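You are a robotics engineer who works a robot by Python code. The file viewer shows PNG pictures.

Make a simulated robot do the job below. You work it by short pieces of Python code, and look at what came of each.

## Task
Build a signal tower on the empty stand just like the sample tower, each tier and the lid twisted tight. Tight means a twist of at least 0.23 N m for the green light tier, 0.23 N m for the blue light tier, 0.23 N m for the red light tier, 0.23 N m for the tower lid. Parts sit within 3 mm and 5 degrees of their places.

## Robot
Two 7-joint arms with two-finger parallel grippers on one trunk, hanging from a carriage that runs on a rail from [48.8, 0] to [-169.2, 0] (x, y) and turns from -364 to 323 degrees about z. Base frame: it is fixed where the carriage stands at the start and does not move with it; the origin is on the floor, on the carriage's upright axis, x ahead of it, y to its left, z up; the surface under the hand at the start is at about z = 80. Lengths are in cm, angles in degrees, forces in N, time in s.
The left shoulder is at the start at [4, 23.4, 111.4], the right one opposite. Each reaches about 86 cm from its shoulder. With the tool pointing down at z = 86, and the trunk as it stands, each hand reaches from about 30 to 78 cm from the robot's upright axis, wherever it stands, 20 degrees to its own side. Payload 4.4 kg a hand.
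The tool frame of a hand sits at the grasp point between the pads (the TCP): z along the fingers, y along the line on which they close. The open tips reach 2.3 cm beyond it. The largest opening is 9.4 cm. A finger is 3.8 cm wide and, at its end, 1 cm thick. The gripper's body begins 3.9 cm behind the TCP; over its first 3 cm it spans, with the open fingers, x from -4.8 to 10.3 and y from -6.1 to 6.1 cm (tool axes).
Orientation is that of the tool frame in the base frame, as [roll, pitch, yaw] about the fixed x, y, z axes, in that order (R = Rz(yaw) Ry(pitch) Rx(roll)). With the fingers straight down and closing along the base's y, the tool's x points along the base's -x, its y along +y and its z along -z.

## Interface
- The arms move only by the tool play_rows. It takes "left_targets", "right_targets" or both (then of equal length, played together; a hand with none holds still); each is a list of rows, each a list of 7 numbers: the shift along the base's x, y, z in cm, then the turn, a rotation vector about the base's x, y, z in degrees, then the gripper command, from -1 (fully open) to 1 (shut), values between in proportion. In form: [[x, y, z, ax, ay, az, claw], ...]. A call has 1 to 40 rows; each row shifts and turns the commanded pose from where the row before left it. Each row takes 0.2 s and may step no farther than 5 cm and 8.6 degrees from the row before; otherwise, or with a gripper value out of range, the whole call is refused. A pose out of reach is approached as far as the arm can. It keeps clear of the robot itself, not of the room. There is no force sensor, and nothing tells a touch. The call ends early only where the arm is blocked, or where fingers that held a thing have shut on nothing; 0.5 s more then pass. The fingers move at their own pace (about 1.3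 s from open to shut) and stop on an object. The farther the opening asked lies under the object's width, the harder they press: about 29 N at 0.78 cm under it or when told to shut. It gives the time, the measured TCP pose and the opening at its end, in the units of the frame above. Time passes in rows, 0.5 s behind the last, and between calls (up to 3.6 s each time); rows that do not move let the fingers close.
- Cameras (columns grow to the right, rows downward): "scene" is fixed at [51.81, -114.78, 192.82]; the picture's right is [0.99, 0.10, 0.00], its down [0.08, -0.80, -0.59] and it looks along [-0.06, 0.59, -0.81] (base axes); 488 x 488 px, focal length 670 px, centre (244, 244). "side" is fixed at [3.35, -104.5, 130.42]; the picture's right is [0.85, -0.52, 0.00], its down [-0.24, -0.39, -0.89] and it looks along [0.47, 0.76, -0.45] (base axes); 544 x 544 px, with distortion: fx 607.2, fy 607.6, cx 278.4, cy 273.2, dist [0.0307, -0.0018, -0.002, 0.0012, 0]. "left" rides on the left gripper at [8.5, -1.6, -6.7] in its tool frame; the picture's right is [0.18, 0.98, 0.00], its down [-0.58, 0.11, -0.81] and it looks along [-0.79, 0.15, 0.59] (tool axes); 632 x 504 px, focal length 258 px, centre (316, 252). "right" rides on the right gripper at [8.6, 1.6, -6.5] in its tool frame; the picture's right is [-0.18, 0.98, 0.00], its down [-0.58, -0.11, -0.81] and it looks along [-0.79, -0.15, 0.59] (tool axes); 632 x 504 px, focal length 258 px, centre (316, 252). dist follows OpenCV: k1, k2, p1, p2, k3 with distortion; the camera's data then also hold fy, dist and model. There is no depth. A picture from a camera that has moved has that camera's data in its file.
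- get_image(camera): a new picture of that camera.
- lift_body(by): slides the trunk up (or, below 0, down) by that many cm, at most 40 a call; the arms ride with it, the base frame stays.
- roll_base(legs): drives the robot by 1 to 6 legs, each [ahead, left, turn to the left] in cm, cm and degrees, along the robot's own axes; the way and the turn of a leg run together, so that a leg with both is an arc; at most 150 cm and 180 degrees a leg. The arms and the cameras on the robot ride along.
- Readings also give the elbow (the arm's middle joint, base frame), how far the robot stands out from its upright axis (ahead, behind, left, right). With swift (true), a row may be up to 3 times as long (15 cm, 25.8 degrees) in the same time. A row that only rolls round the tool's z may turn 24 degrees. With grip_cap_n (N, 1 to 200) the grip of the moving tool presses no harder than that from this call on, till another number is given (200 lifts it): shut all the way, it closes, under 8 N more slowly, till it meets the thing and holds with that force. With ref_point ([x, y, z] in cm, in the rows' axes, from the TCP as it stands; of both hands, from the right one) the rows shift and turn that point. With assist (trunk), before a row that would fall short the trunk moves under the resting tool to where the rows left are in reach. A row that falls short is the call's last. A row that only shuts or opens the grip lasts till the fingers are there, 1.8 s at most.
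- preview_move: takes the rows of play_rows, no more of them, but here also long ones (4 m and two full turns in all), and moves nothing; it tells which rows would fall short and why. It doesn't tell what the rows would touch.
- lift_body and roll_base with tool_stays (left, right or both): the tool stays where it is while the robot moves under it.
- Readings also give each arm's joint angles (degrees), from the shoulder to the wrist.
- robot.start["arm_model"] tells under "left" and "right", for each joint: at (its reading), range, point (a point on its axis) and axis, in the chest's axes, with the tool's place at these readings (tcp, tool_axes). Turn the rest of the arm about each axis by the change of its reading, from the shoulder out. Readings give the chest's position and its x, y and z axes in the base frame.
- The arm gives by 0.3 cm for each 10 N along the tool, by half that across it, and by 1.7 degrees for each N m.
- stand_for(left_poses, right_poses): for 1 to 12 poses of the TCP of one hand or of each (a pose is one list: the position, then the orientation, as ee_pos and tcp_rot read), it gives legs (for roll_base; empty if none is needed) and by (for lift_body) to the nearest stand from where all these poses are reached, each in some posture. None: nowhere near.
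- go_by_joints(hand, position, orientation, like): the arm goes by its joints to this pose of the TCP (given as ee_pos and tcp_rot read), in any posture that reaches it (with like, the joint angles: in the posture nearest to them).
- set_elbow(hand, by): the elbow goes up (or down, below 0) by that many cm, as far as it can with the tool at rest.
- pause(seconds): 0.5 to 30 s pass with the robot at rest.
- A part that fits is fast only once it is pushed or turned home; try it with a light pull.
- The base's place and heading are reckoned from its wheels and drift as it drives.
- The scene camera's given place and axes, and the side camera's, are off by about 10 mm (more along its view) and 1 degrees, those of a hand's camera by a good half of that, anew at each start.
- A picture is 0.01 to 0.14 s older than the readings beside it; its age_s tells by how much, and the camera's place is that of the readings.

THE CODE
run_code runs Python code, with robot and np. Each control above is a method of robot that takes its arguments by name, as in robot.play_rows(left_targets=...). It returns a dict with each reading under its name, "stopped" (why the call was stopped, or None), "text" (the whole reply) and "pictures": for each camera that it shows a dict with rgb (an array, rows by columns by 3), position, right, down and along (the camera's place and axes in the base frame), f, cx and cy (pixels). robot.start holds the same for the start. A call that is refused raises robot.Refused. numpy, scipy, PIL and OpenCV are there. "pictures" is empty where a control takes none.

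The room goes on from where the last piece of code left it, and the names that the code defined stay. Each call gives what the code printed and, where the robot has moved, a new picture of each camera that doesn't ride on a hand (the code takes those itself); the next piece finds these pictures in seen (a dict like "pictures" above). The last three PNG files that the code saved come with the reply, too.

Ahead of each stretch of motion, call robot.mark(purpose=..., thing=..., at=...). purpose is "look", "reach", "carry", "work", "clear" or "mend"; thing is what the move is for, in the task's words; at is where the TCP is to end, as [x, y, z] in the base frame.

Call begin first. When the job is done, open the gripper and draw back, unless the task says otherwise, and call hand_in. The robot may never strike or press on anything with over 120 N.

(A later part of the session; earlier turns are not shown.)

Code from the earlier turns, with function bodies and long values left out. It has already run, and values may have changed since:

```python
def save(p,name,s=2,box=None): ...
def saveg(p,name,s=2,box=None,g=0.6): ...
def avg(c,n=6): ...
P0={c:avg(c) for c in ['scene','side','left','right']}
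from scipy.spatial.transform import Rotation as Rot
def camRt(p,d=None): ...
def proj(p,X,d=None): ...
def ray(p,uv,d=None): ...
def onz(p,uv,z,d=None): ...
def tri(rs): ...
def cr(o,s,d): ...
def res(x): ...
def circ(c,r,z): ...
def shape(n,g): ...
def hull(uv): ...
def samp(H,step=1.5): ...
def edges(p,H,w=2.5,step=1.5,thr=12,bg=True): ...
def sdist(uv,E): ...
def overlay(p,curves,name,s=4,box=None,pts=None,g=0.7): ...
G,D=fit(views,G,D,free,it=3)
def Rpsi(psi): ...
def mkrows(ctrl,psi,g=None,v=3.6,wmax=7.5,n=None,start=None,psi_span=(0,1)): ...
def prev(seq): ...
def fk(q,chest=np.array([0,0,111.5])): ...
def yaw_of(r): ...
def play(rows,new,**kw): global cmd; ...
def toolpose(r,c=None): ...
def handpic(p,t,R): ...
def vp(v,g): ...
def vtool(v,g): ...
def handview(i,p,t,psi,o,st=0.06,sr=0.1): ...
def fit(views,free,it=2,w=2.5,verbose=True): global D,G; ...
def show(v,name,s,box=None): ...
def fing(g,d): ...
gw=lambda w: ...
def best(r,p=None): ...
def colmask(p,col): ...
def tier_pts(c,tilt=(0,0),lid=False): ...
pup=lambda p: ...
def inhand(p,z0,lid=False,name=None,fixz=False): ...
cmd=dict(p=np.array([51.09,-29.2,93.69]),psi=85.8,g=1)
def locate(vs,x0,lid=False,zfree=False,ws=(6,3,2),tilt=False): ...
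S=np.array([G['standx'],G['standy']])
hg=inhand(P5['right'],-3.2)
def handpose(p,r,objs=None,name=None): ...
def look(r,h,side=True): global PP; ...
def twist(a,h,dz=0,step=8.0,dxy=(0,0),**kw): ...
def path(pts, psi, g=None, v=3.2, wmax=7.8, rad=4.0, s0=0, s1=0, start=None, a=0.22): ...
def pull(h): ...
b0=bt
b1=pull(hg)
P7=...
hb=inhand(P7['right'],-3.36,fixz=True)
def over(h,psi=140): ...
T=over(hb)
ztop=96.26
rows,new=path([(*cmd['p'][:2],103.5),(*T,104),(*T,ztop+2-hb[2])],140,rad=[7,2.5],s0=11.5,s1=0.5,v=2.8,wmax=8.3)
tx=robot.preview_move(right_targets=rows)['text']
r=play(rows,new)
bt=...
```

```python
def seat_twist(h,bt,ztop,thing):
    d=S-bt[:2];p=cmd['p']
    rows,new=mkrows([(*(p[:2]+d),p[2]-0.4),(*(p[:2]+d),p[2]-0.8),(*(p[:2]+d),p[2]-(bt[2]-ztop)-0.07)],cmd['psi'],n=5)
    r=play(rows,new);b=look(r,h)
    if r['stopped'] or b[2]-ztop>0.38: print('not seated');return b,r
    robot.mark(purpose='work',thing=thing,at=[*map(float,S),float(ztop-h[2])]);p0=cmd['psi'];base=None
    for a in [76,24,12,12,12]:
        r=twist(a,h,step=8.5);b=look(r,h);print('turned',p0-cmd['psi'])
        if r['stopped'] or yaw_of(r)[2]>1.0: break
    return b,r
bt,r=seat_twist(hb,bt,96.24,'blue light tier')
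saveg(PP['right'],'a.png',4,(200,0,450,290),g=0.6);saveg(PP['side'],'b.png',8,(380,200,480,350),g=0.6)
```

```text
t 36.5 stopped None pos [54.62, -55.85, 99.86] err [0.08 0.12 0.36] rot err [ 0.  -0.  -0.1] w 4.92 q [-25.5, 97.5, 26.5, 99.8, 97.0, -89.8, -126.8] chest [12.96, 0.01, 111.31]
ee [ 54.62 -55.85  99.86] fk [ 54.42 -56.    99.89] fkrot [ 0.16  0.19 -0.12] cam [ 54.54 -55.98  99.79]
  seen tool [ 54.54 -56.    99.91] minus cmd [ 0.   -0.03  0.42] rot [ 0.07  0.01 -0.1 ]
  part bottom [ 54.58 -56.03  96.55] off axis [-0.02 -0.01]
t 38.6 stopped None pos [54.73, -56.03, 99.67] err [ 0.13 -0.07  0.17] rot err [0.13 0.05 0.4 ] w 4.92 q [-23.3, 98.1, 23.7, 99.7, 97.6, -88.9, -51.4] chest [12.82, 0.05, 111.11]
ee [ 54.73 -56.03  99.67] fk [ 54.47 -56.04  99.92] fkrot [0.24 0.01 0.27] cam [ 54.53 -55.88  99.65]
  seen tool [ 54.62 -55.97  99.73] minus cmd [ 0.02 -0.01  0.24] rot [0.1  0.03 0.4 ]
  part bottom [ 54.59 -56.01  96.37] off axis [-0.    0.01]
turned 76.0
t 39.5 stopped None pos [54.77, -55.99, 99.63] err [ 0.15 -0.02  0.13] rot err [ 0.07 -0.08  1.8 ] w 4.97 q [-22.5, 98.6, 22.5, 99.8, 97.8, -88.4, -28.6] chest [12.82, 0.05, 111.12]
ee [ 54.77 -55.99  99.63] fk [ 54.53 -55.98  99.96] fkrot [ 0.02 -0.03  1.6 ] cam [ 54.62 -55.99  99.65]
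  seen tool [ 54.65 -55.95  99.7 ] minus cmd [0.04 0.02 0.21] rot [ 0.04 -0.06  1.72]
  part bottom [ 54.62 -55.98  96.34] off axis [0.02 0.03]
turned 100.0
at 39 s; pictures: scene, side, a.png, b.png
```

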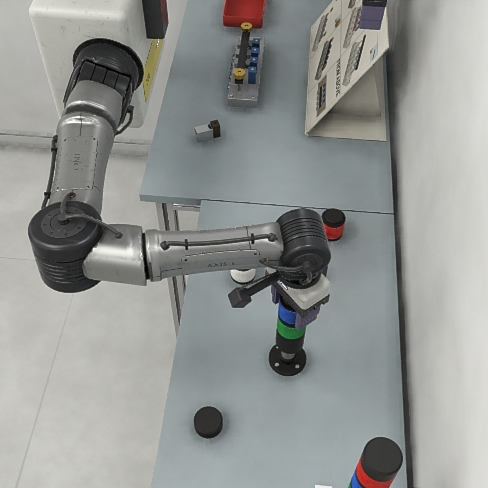

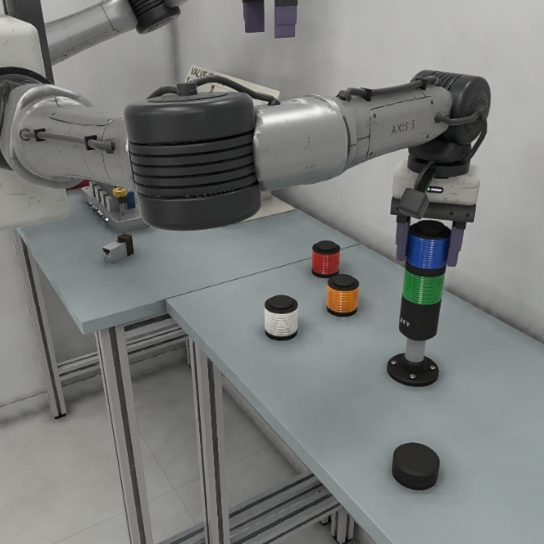

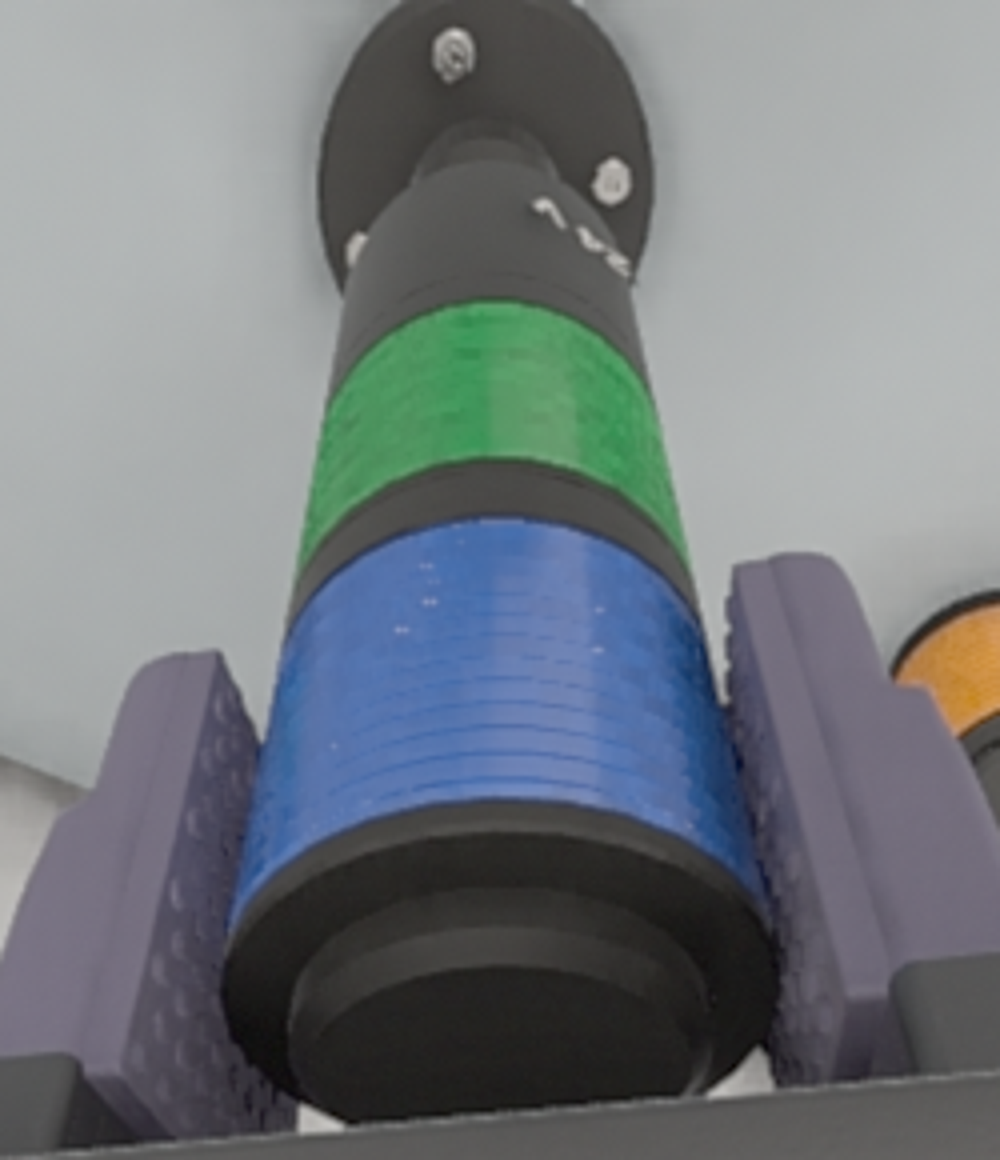

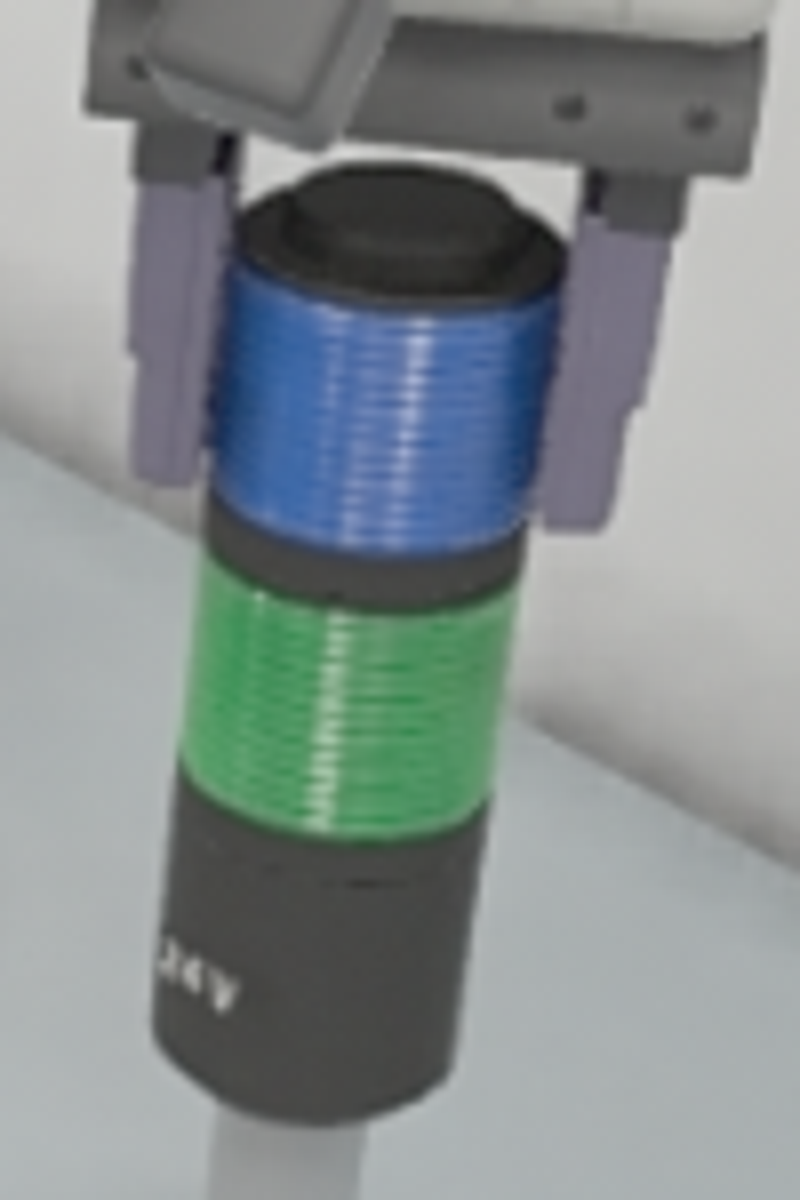

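```python
def pull(h,b0):
    dz=float(b0[2]-h[2]-cmd['p'][2]+0.27)
    r=play([[0,0,dz/2,0,0,0,1]]*2,dict(cmd,p=cmd['p']+[0,0,dz]));return look(r,h)
b0=bt;b1=pull(hb,b0)
assert b1[2]-b0[2]<0.1
B=np.array([G['redx'],G['redy']])
robot.mark(purpose='clear',thing='blue light tier',at=[*map(float,S),106.0])
r=play([[0,0,0,0,0,0,gw(7.5)]],dict(cmd,g=gw(7.5)))
rows,new=path([(*cmd['p'][:2],107.6),(*(B+[-.02,.04]),100),(*(B+[-.02,.04]),83.4)],40,rad=[3,9],v=3.5)
rows+=[[0,0,0,0,0,0,gw(7.5)],[0,0,0,0,0,0,1],[0,0,0,0,0,0,1]];new['g']=1
tx=robot.preview_move(right_targets=rows)['text'];print(len(rows),tx)
if 'every row' in tx and r['right_grip_width']>7:
    robot.mark(purpose='reach',thing='red light tier',at=[*map(float,B),83.4])
    r=play(rows,new);P8={c:avg(c) for c in ['scene','side','right']};best(r,P8['right'])
    hr=inhand(P8['right'],-3.35,name='a.png')
```

```text
t 40.0 stopped None pos [54.77, -55.99, 99.63] err [ 0.15 -0.02 -0.34] rot err [ 0.07 -0.08  1.5 ] w 4.92 q [-22.3, 98.6, 22.4, 99.7, 97.8, -88.4, -28.5] chest [12.82, 0.1, 111.09]
ee [ 54.77 -55.99  99.63] fk [ 54.55 -56.05 100.04] fkrot [ 0.01 -0.15  1.39] cam [ 54.65 -55.89  99.57]
  seen tool [ 54.65 -55.95  99.71] minus cmd [ 0.03  0.02 -0.27] rot [ 0.02 -0.05  1.49]
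  part bottom [ 54.61 -55.98  96.35] off axis [0.02 0.03]
t 40.8 stopped None pos [54.7, -55.97, 100.08] err [0.08 0.   0.11] rot err [ 0.06 -0.08  0.  ] w 7.54 q [-22.0, 98.7, 22.5, 99.7, 98.0, -88.8, -27.0] chest [12.81, 0.09, 111.12]
21 every row is in reach
t 46.1 stopped None pos [62.16, -25.29, 83.35] err [ 0.1   0.09 -0.05] rot err [-0.  -0.  -0.1] w 4.89 q [-66.9, 143.7, 35.3, 106.9, 99.7, -47.0, 17.8] chest [12.88, -0.12, 111.41]
ee [ 62.16 -25.29  83.35] fk [ 62.15 -25.39  83.38] fkrot [ 0.02 -0.02 -0.18] cam [ 62.09 -25.23  83.39]
in hand [-0.132 -0.013 -3.285] 0.2
at 46 s; pictures: scene, side, a.png
```

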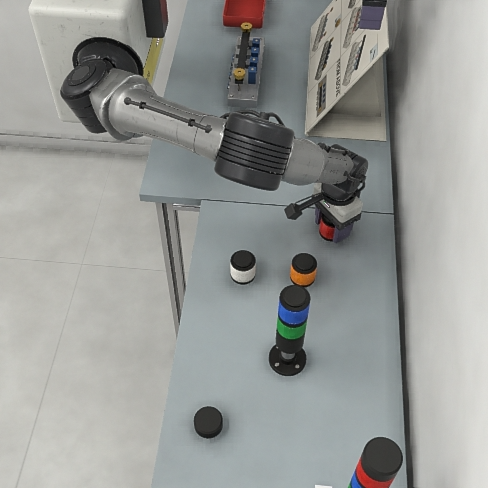

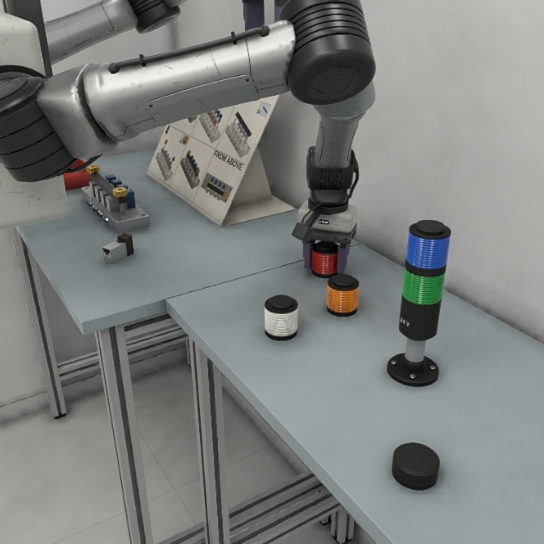

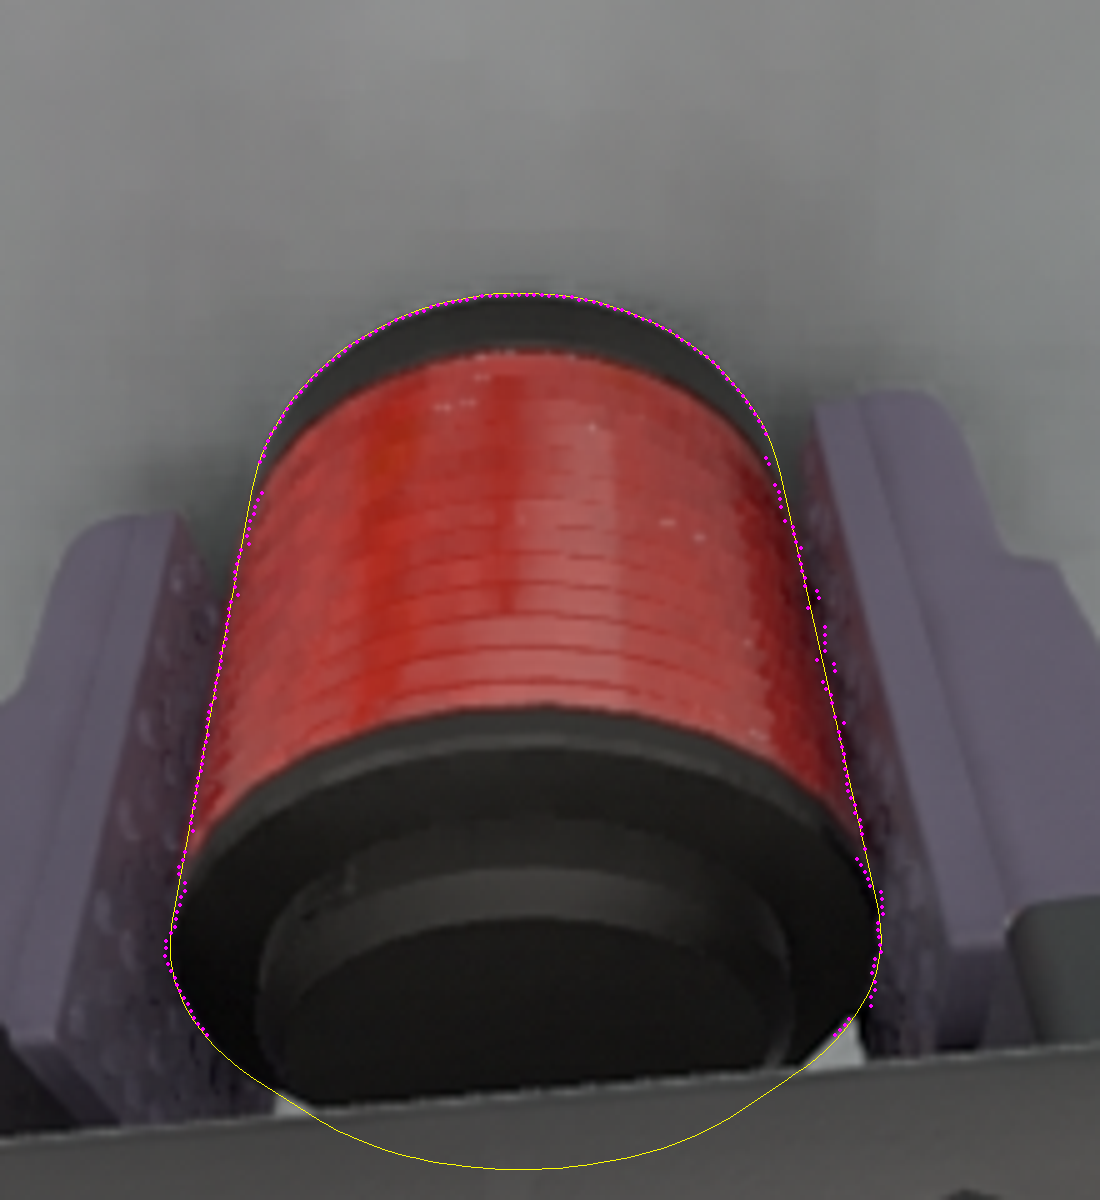

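```python
locate([(P8['side'],D['side']),(P8['scene'],D['scene'])],[*S,96.3],zfree=True,ws=(2,2))
x=locate([(P0['side'],D['side']),(P0['scene'],D['scene'])],[44.55,-38.0,G['zt']],ws=(1.2,1.2));G['whitex'],G['whitey']=x[:2]
present=['orange','lid','foot','stand']
T=over(hr)+[0.02,-0.05];ztop=101.36
robot.mark(purpose='carry',thing='red light tier',at=[*map(float,S),ztop+3.3])
rows,new=path([(*cmd['p'][:2],100),(*T,109.5),(*T,ztop+2-hr[2])],140,rad=[10,3],s0=4,s1=1,v=3.0,wmax=8.3)
tx=robot.preview_move(right_targets=rows)['text'];print(len(rows),tx)
assert 'every row' in tx
r=play(rows,new)
if r['stopped'] is None: bt=look(r,hr)
saveg(PP['right'],'a.png',2,g=0.7)
overlay(PP['side'],[hull(proj(PP['side'],tier_pts(bt),D['side'])),hull(proj(PP['side'],tier_pts([*S,96.35]),D['side']))],'b.png',8,(380,160,490,310))
```

```text
located [ 54.605 -56.01   96.288   0.      0.   ] [88, 51] 0.15
located [ 44.596 -38.007  80.056   0.      0.   ] [86, 53] 0.14
20 every row is in reach
t 50.6 stopped None pos [54.56, -56.06, 106.82] err [ 0.08 -0.14  0.18] rot err [0.06 0.08 0.  ] w 4.89 q [-26.2, 99.1, 36.7, 97.2, 99.5, -99.0, -127.2] chest [12.89, -0.12, 111.41]
ee [ 54.56 -56.06 106.82] fk [ 54.48 -56.06 106.73] fkrot [ 0.01  0.   -0.06] cam [ 54.67 -56.04 106.74]
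  seen tool [ 54.6  -56.04 106.73] minus cmd [ 0.12 -0.12  0.09] rot [ 0.07 -0.01 -0.06]
  part bottom [ 54.71 -56.11 103.45] off axis [ 0.11 -0.1 ]
at 51 s; pictures: scene, side, a.png, b.png
```

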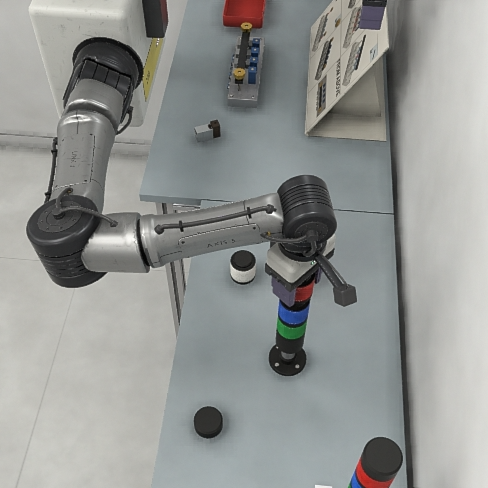

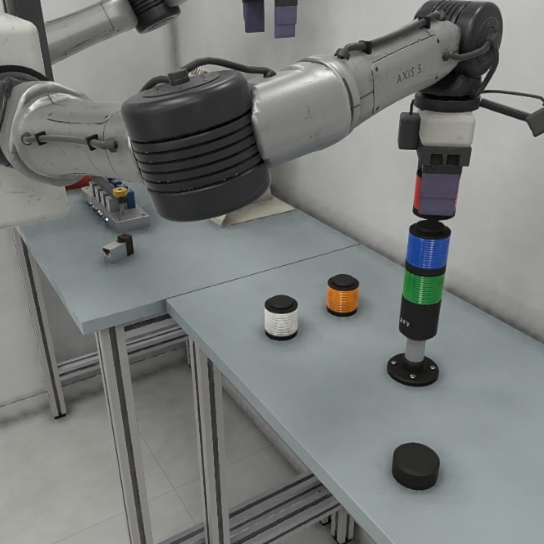

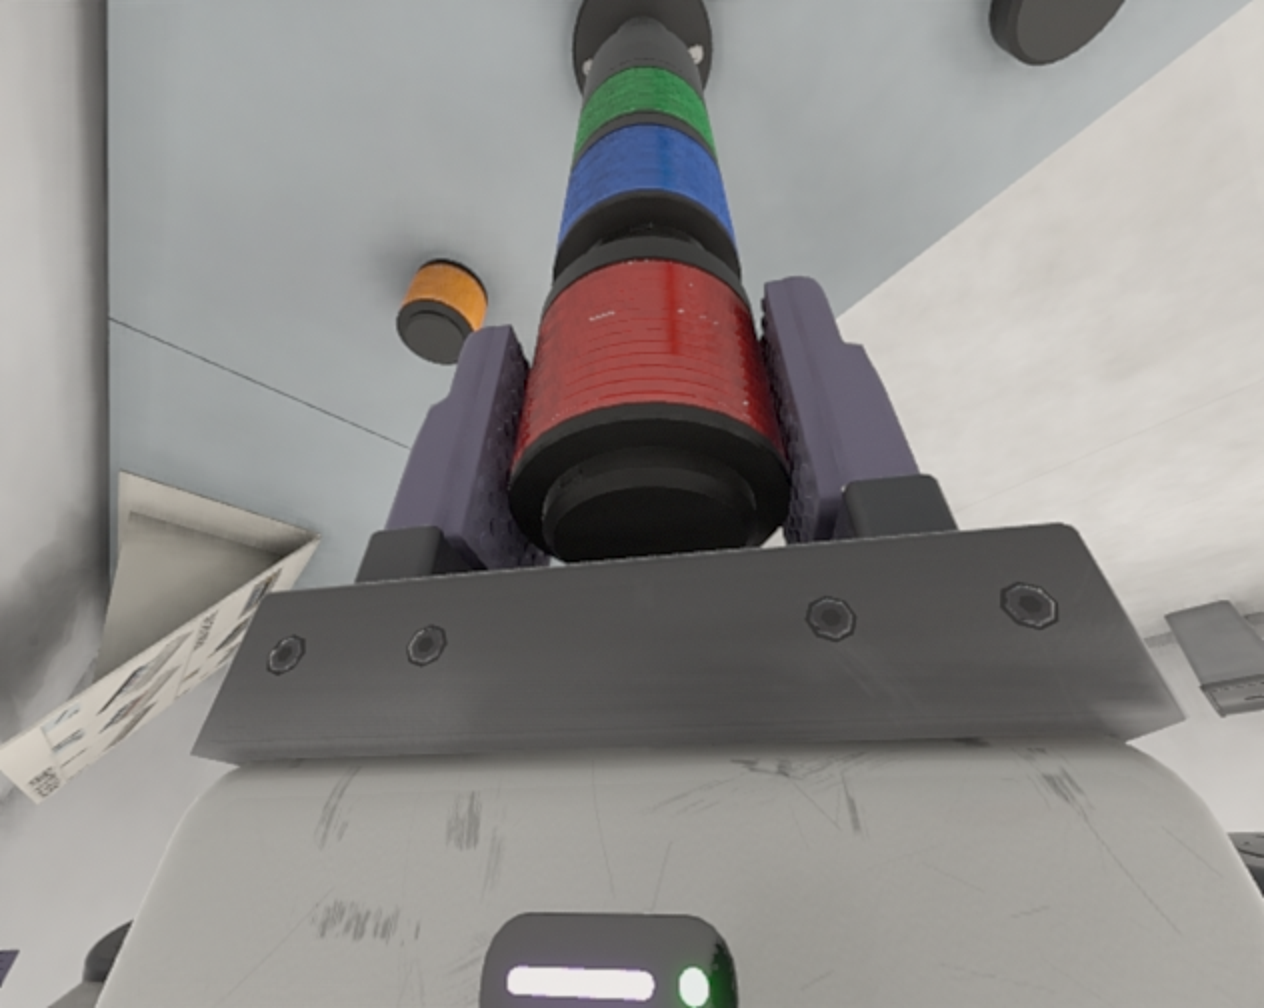

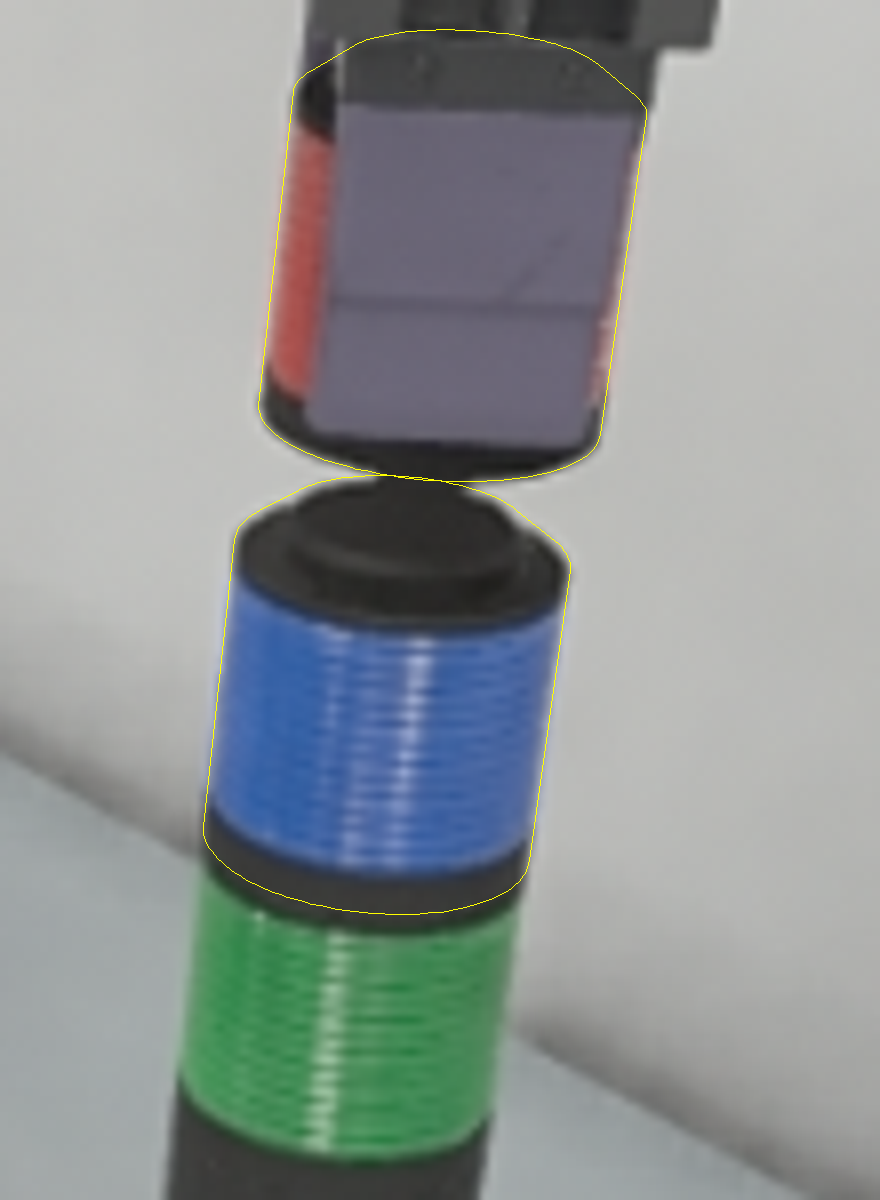

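```python
bt,r=seat_twist(hr,bt,101.36,'red light tier')
saveg(PP['right'],'a.png',4,(200,0,450,290),g=0.6);saveg(PP['side'],'b.png',7,(380,170,490,350),g=0.6)
```

```text
t 51.8 stopped None pos [54.53, -55.87, 104.78] err [ 0.16 -0.04  0.29] rot err [0.06 0.08 0.  ] w 4.89 q [-27.1, 97.9, 35.5, 98.5, 98.3, -97.1, -126.7] chest [12.88, -0.16, 111.42]
ee [ 54.53 -55.87 104.78] fk [ 54.35 -55.95 104.69] fkrot [ 0.05  0.13 -0.16] cam [ 54.35 -55.83 104.7 ]
  seen tool [ 54.48 -55.94 104.78] minus cmd [ 0.11 -0.11  0.29] rot [ 0.05 -0.01 -0.05]
  part bottom [ 54.59 -56.01 101.49] off axis [-0.01  0.01]
t 53.9 stopped None pos [54.58, -55.84, 104.56] err [ 0.06 -0.06  0.07] rot err [-0.09 -0.18  0.2 ] w 4.89 q [-29.5, 97.7, 37.7, 98.7, 97.8, -96.7, -50.8] chest [12.83, -0.06, 111.69]
ee [ 54.58 -55.84 104.56] fk [ 54.54 -55.81 104.35] fkrot [-0.05 -0.13  0.25] cam [ 54.61 -55.8  104.46]
  seen tool [ 54.64 -55.84 104.57] minus cmd [ 0.12 -0.06  0.09] rot [-0.12 -0.08  0.2 ]
  part bottom [ 54.6  -55.97 101.29] off axis [0.   0.05]
turned 76.0
t 55.0 stopped None pos [54.82, -55.74, 104.59] err [0.25 0.07 0.1 ] rot err [ 0.07 -0.08  1.6 ] w 4.91 q [-28.6, 98.2, 36.2, 98.4, 98.2, -96.2, -28.1] chest [12.85, -0.01, 111.69]
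ee [ 54.82 -55.74 104.59] fk [ 54.65 -55.85 104.29] fkrot [-0.04  0.02  1.36] cam [ 54.78 -55.64 104.46]
  seen tool [ 54.83 -55.8  104.58] minus cmd [0.26 0.01 0.09] rot [-0.03 -0.02  1.57]
  part bottom [ 54.74 -55.9  101.29] off axis [0.14 0.12]
turned 100.0
at 55 s; pictures: scene, side, a.png, b.png
```

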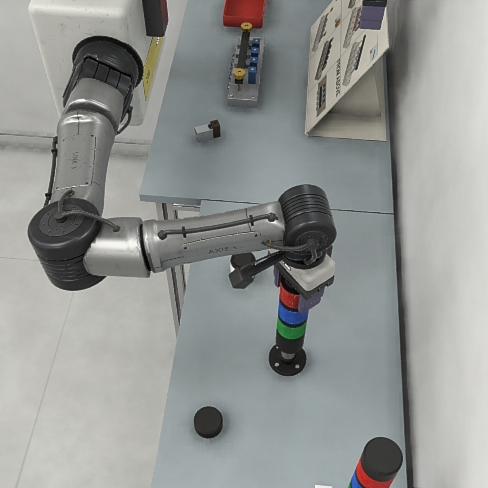

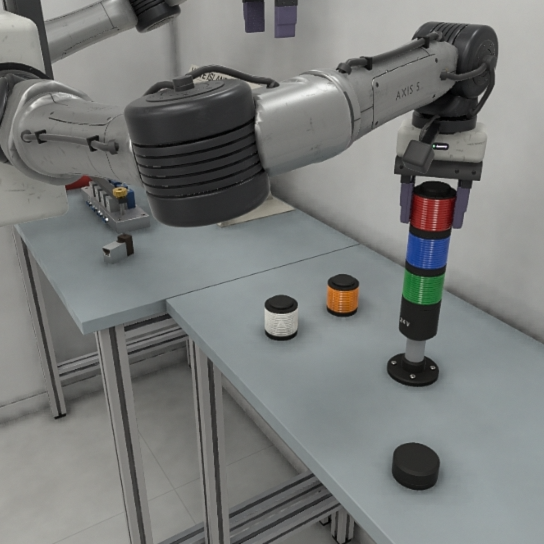

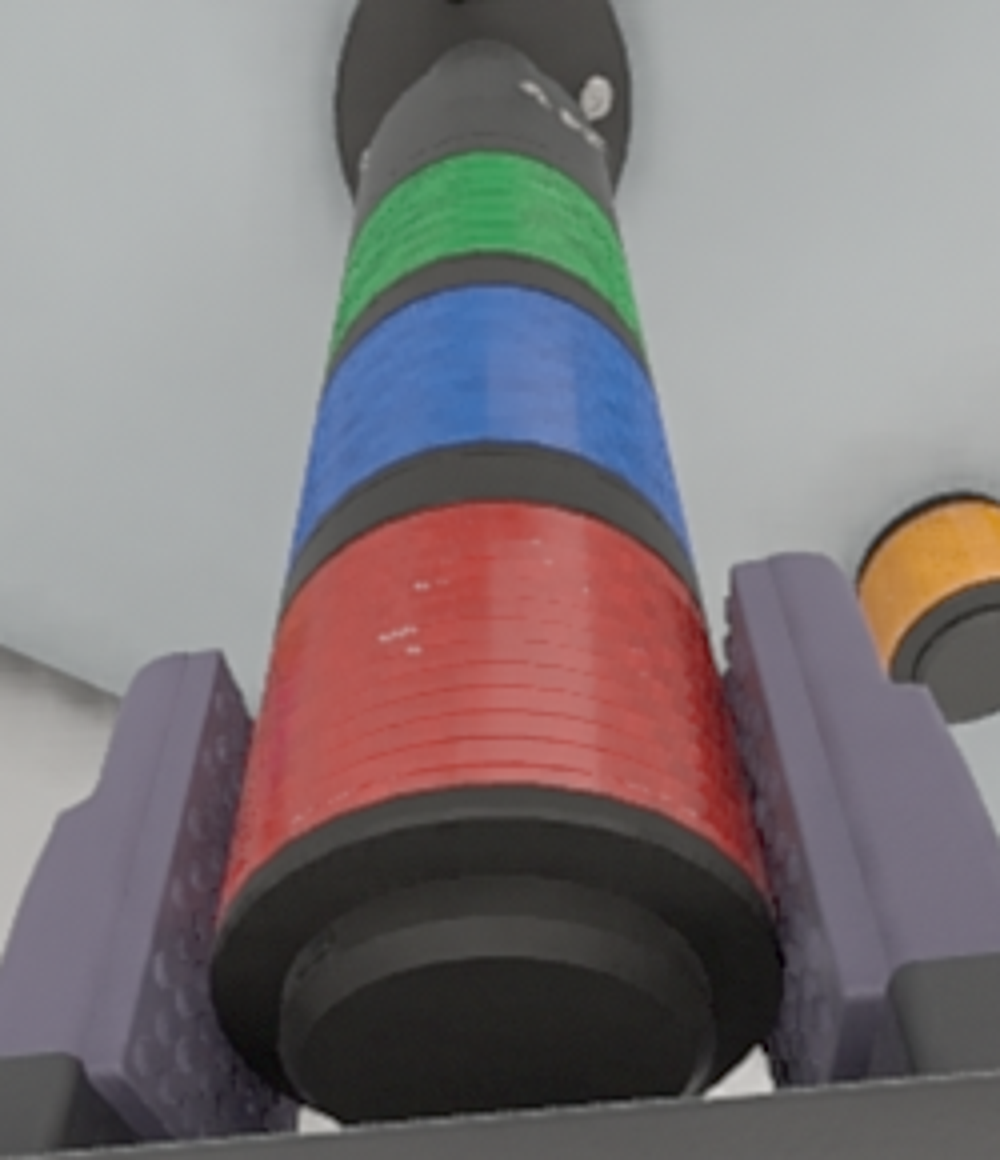

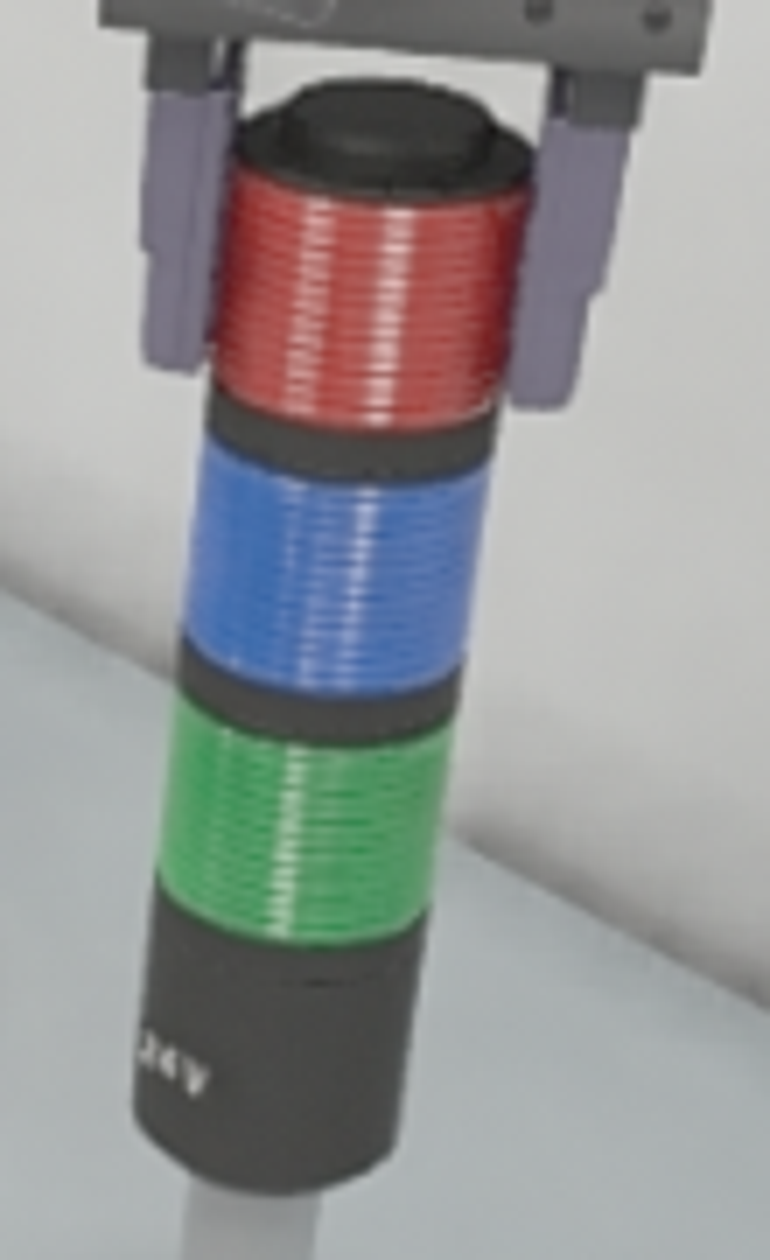

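```python
b0=bt;b1=pull(hr,b0)
assert b1[2]-b0[2]<0.1
B=np.array([G['lidx'],G['lidy']])
robot.mark(purpose='clear',thing='red light tier',at=[*map(float,S),111.0])
r=play([[0,0,0,0,0,0,gw(7.5)]],dict(cmd,g=gw(7.5)))
rows,new=path([(*cmd['p'][:2],112.3),(*(B+[-.08,.03]),108.5),(*(B+[-.08,.03]),82.75)],90,rad=[2.6,9],v=3.5,s0=8,s1=4,a=0.25)
rows+=[[0,0,0,0,0,0,gw(7.5)],[0,0,0,0,0,0,1],[0,0,0,0,0,0,1]];new['g']=1
tx=robot.preview_move(right_targets=rows)['text'];print(len(rows),tx)
if 'every row' in tx and r['right_grip_width']>7:
    robot.mark(purpose='reach',thing='tower lid',at=[*map(float,B),82.75])
    r=play(rows,new);P9={c:avg(c) for c in ['scene','side','right']};best(r,P9['right']);r9=r
    hl=inhand(P9['right'],-2.7,lid=True,name='a.png')
```

```text
t 55.7 stopped None pos [54.81, -55.74, 104.59] err [ 0.24  0.07 -0.26] rot err [-0.09 -0.21  1.3 ] w 4.93 q [-28.4, 98.0, 36.2, 98.5, 98.1, -96.3, -27.9] chest [12.89, 0.04, 111.63]
ee [ 54.81 -55.74 104.59] fk [ 54.59 -55.88 104.32] fkrot [-0.   -0.09  1.15] cam [ 54.86 -55.81 104.5 ]
  seen tool [ 54.81 -55.79 104.59] minus cmd [ 0.24  0.02 -0.25] rot [-0.06 -0.11  1.31]
  part bottom [ 54.72 -55.89 101.31] off axis [0.13 0.13]
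t 56.7 stopped None pos [54.75, -55.8, 104.88] err [0.18 0.01 0.03] rot err [ 0.05 -0.22  0.1 ] w 7.52 q [-28.1, 98.1, 36.3, 98.4, 98.2, -96.6, -26.9] chest [12.86, 0.08, 111.71]
21 every row is in reach
t 63.1 stopped None pos [41.66, -69.84, 82.68] err [ 0.03  0.09 -0.07] rot err [-0.1  0.3 -0. ] w 4.9 q [34.3, 101.3, -67.9, 89.6, 101.3, -57.6, -102.9] chest [12.92, 0.07, 111.34]
ee [ 41.66 -69.84  82.68] fk [ 41.65 -69.91  82.68] fkrot [0.   0.1  0.01] cam [ 41.69 -69.79  82.63]
in hand [-0.042 -0.013 -2.594] 0.2
at 63 s; pictures: scene, side, a.png
```

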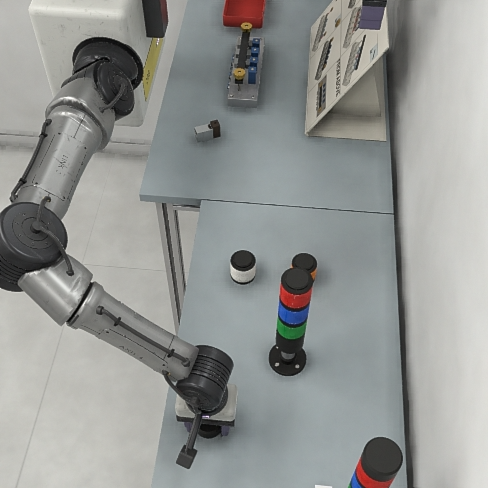

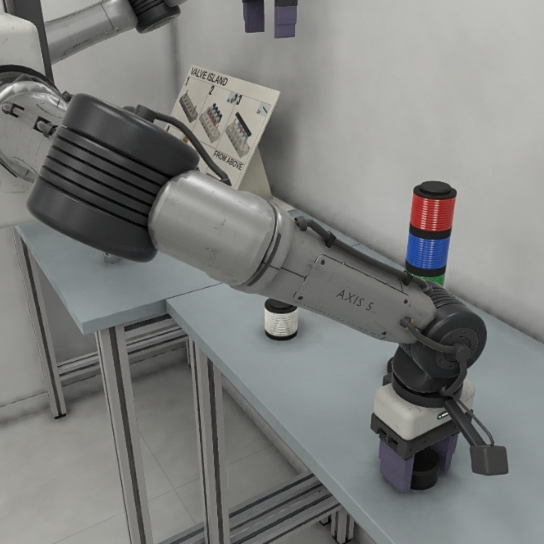

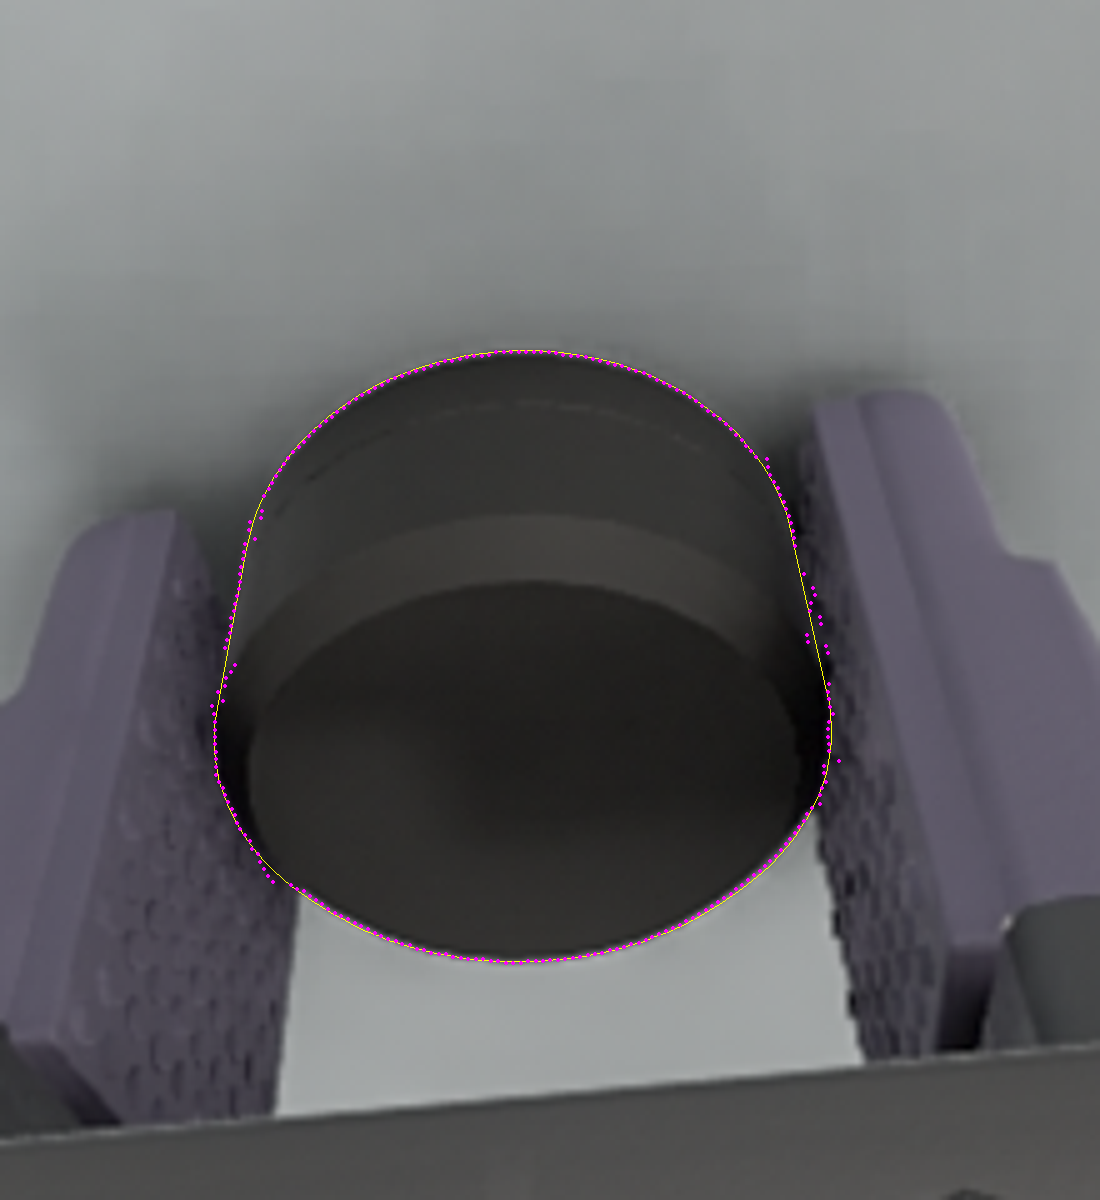

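```python
locate([(P9['side'],D['side']),(P9['scene'],D['scene'])],[*S,101.3],zfree=True,ws=(2,2))
present=['orange','foot','stand','tower']
_shape=shape
def shape(n,g):
    if n=='tower': return np.vstack([circ(S,g['r'],g['zs0']),circ(S,g['r'],106.2)])
    return _shape(n,g)
T=over(hl)+[-0.06,0.03];ztop=106.3
robot.mark(purpose='carry',thing='tower lid',at=[*map(float,S),ztop+2.6])
rows,new=path([(*cmd['p'][:2],111),(*T,113),(*T,ztop+2-hl[2])],140,rad=[9,2.5],s0=10,s1=1,v=2.8,wmax=8.3)
tx=robot.preview_move(right_targets=rows)['text'];print(len(rows),tx)
assert 'every row' in tx
r=play(rows,new)
if r['stopped'] is None:
    bt=look(r,hl);inhand(PP['right'],-2.6,lid=True)
saveg(PP['right'],'a.png',2,g=0.7)
overlay(PP['side'],[hull(proj(PP['side'],tier_pts(bt,lid=True),D['side'])),hull(proj(PP['side'],tier_pts([*S,101.3]),D['side']))],'b.png',8,(380,120,490,270))
```

```text
located [ 54.609 -55.998 101.301   0.      0.   ] [90, 46] 0.17
20 every row is in reach
t 67.5 stopped None pos [54.55, -55.86, 110.9] err [0.08 0.04 0.01] rot err [-0.09  0.21  0.  ] w 4.9 q [-8.0, 111.6, 11.8, 94.8, 111.7, -91.5, -131.1] chest [12.91, 0.07, 111.3]
ee [ 54.55 -55.86 110.9 ] fk [ 54.37 -55.9  110.93] fkrot [ 0.08  0.29 -0.09] cam [ 54.43 -55.82 110.86]
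  seen tool [ 54.51 -55.86 110.96] minus cmd [0.04 0.04 0.07] rot [ 0.13  0.19 -0.09]
  part bottom [ 54.54 -55.87 108.37] off axis [-0.06  0.15]
in hand [-0.064 -0.011 -2.584] 0.22
at 67 s; pictures: scene, side, a.png, b.png
```

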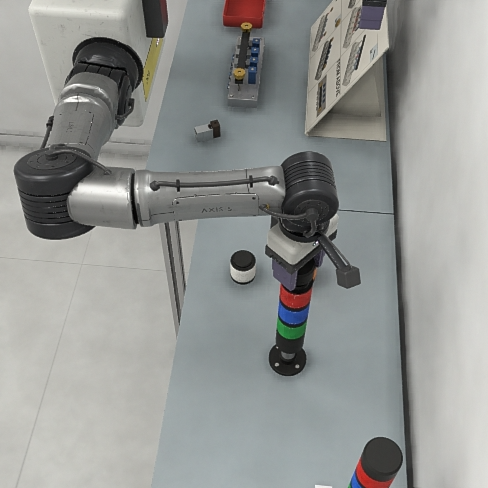

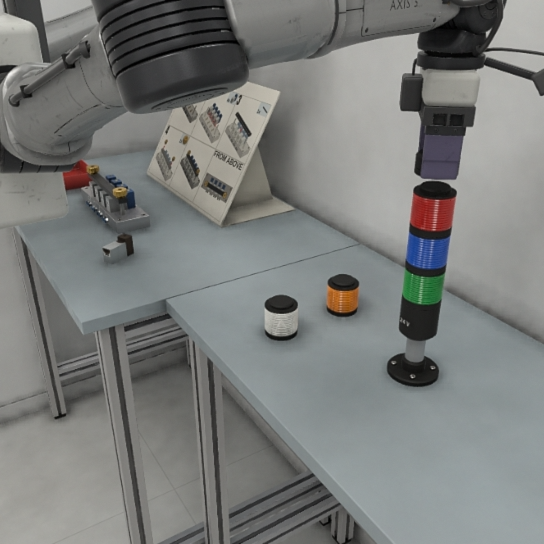

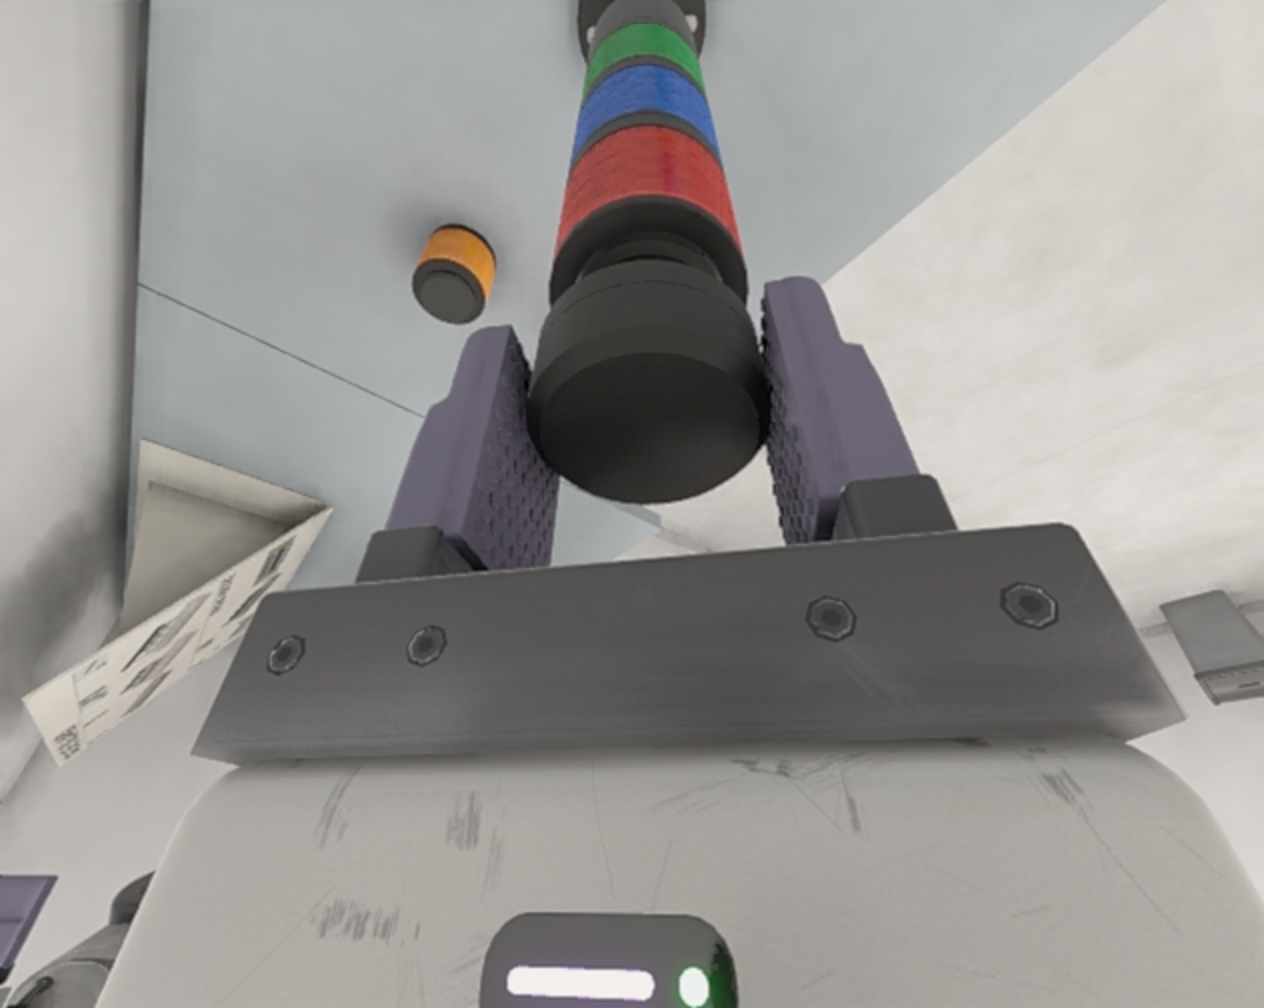

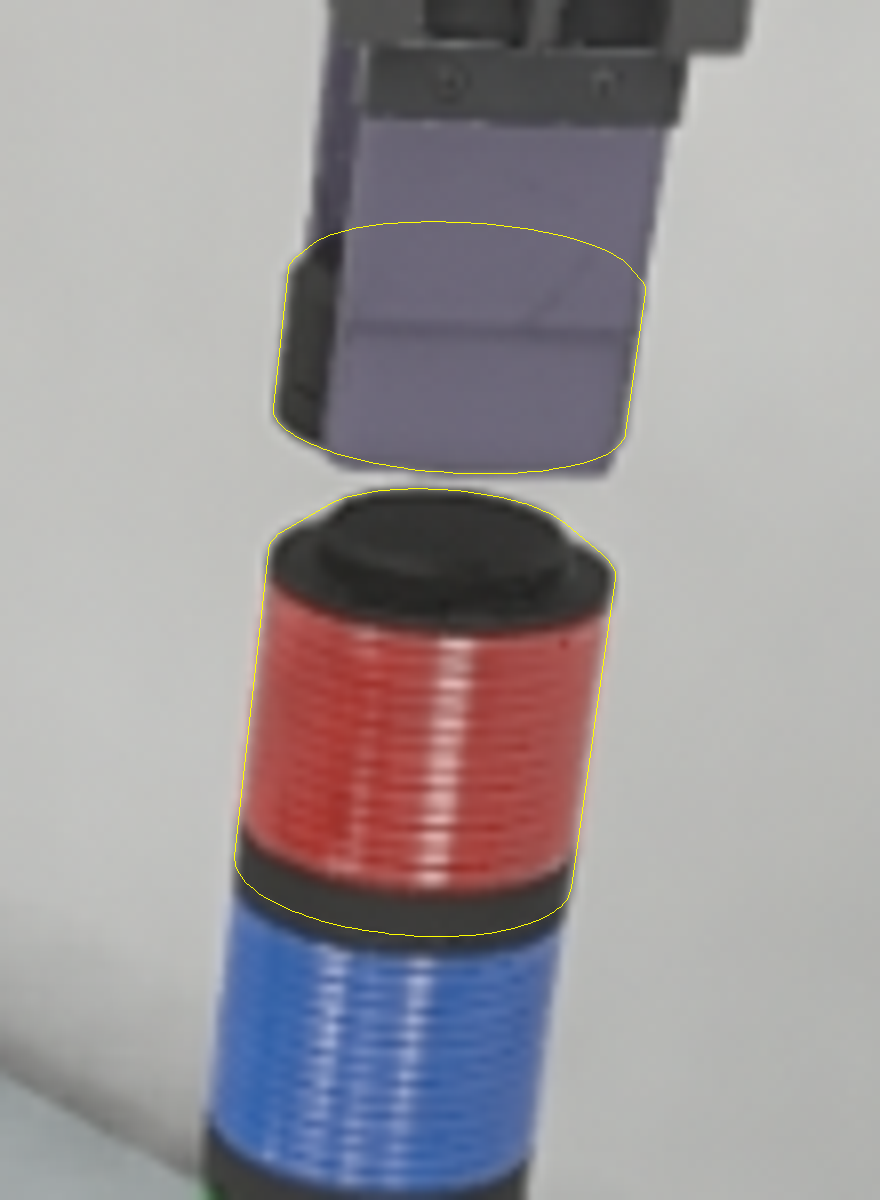

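```python
bt,r=seat_twist(hl,bt,106.36,'tower lid')
inhand(PP['right'],-2.6,lid=True)
saveg(PP['right'],'a.png',4,(200,0,450,290),g=0.6);saveg(PP['side'],'b.png',6,(380,130,490,350),g=0.6)
```

```text
t 68.7 stopped None pos [54.57, -55.97, 109.02] err [0.04 0.08 0.2 ] rot err [-0.01  0.14 -0.1 ] w 4.9 q [-8.7, 110.2, 11.1, 95.6, 110.2, -90.0, -130.7] chest [12.91, 0.09, 111.31]
ee [ 54.57 -55.97 109.02] fk [ 54.47 -56.1  109.11] fkrot [ 0.13  0.21 -0.21] cam [ 54.55 -56.05 108.99]
  seen tool [ 54.57 -56.02 109.08] minus cmd [0.04 0.03 0.26] rot [ 0.15  0.2  -0.13]
  part bottom [ 54.6  -56.03 106.49] off axis [ 0.   -0.01]
t 70.9 stopped None pos [54.65, -55.96, 108.8] err [ 0.08  0.06 -0.02] rot err [0.27 0.09 0.5 ] w 4.9 q [-7.1, 117.4, 1.6, 95.6, 117.0, -82.0, -58.6] chest [12.8, 0.04, 111.52]
ee [ 54.65 -55.96 108.8 ] fk [ 54.55 -56.09 108.8 ] fkrot [0.27 0.25 0.34] cam [ 54.57 -55.93 108.84]
  seen tool [ 54.61 -55.99 108.83] minus cmd [0.03 0.03 0.01] rot [0.28 0.07 0.47]
  part bottom [ 54.6  -56.02 106.23] off axis [ 0. -0.]
turned 76.0
t 71.9 stopped None pos [54.54, -56.07, 108.79] err [-0.05 -0.04 -0.03] rot err [0.08 0.07 1.5 ] w 4.89 q [-6.7, 119.6, -1.1, 95.8, 119.0, -79.5, -36.7] chest [12.77, -0.01, 111.51]
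ee [ 54.54 -56.07 108.79] fk [ 54.5  -56.14 108.78] fkrot [ 0.14 -0.    1.26] cam [ 54.38 -56.04 108.86]
  seen tool [ 54.46 -56.12 108.85] minus cmd [-0.13 -0.09  0.03] rot [ 0.16 -0.1   1.47]
  part bottom [ 54.44 -56.15 106.25] off axis [-0.15 -0.13]
turned 100.0
in hand [-0.079  0.016 -2.46 ] 0.47
at 72 s; pictures: scene, side, a.png, b.png
```

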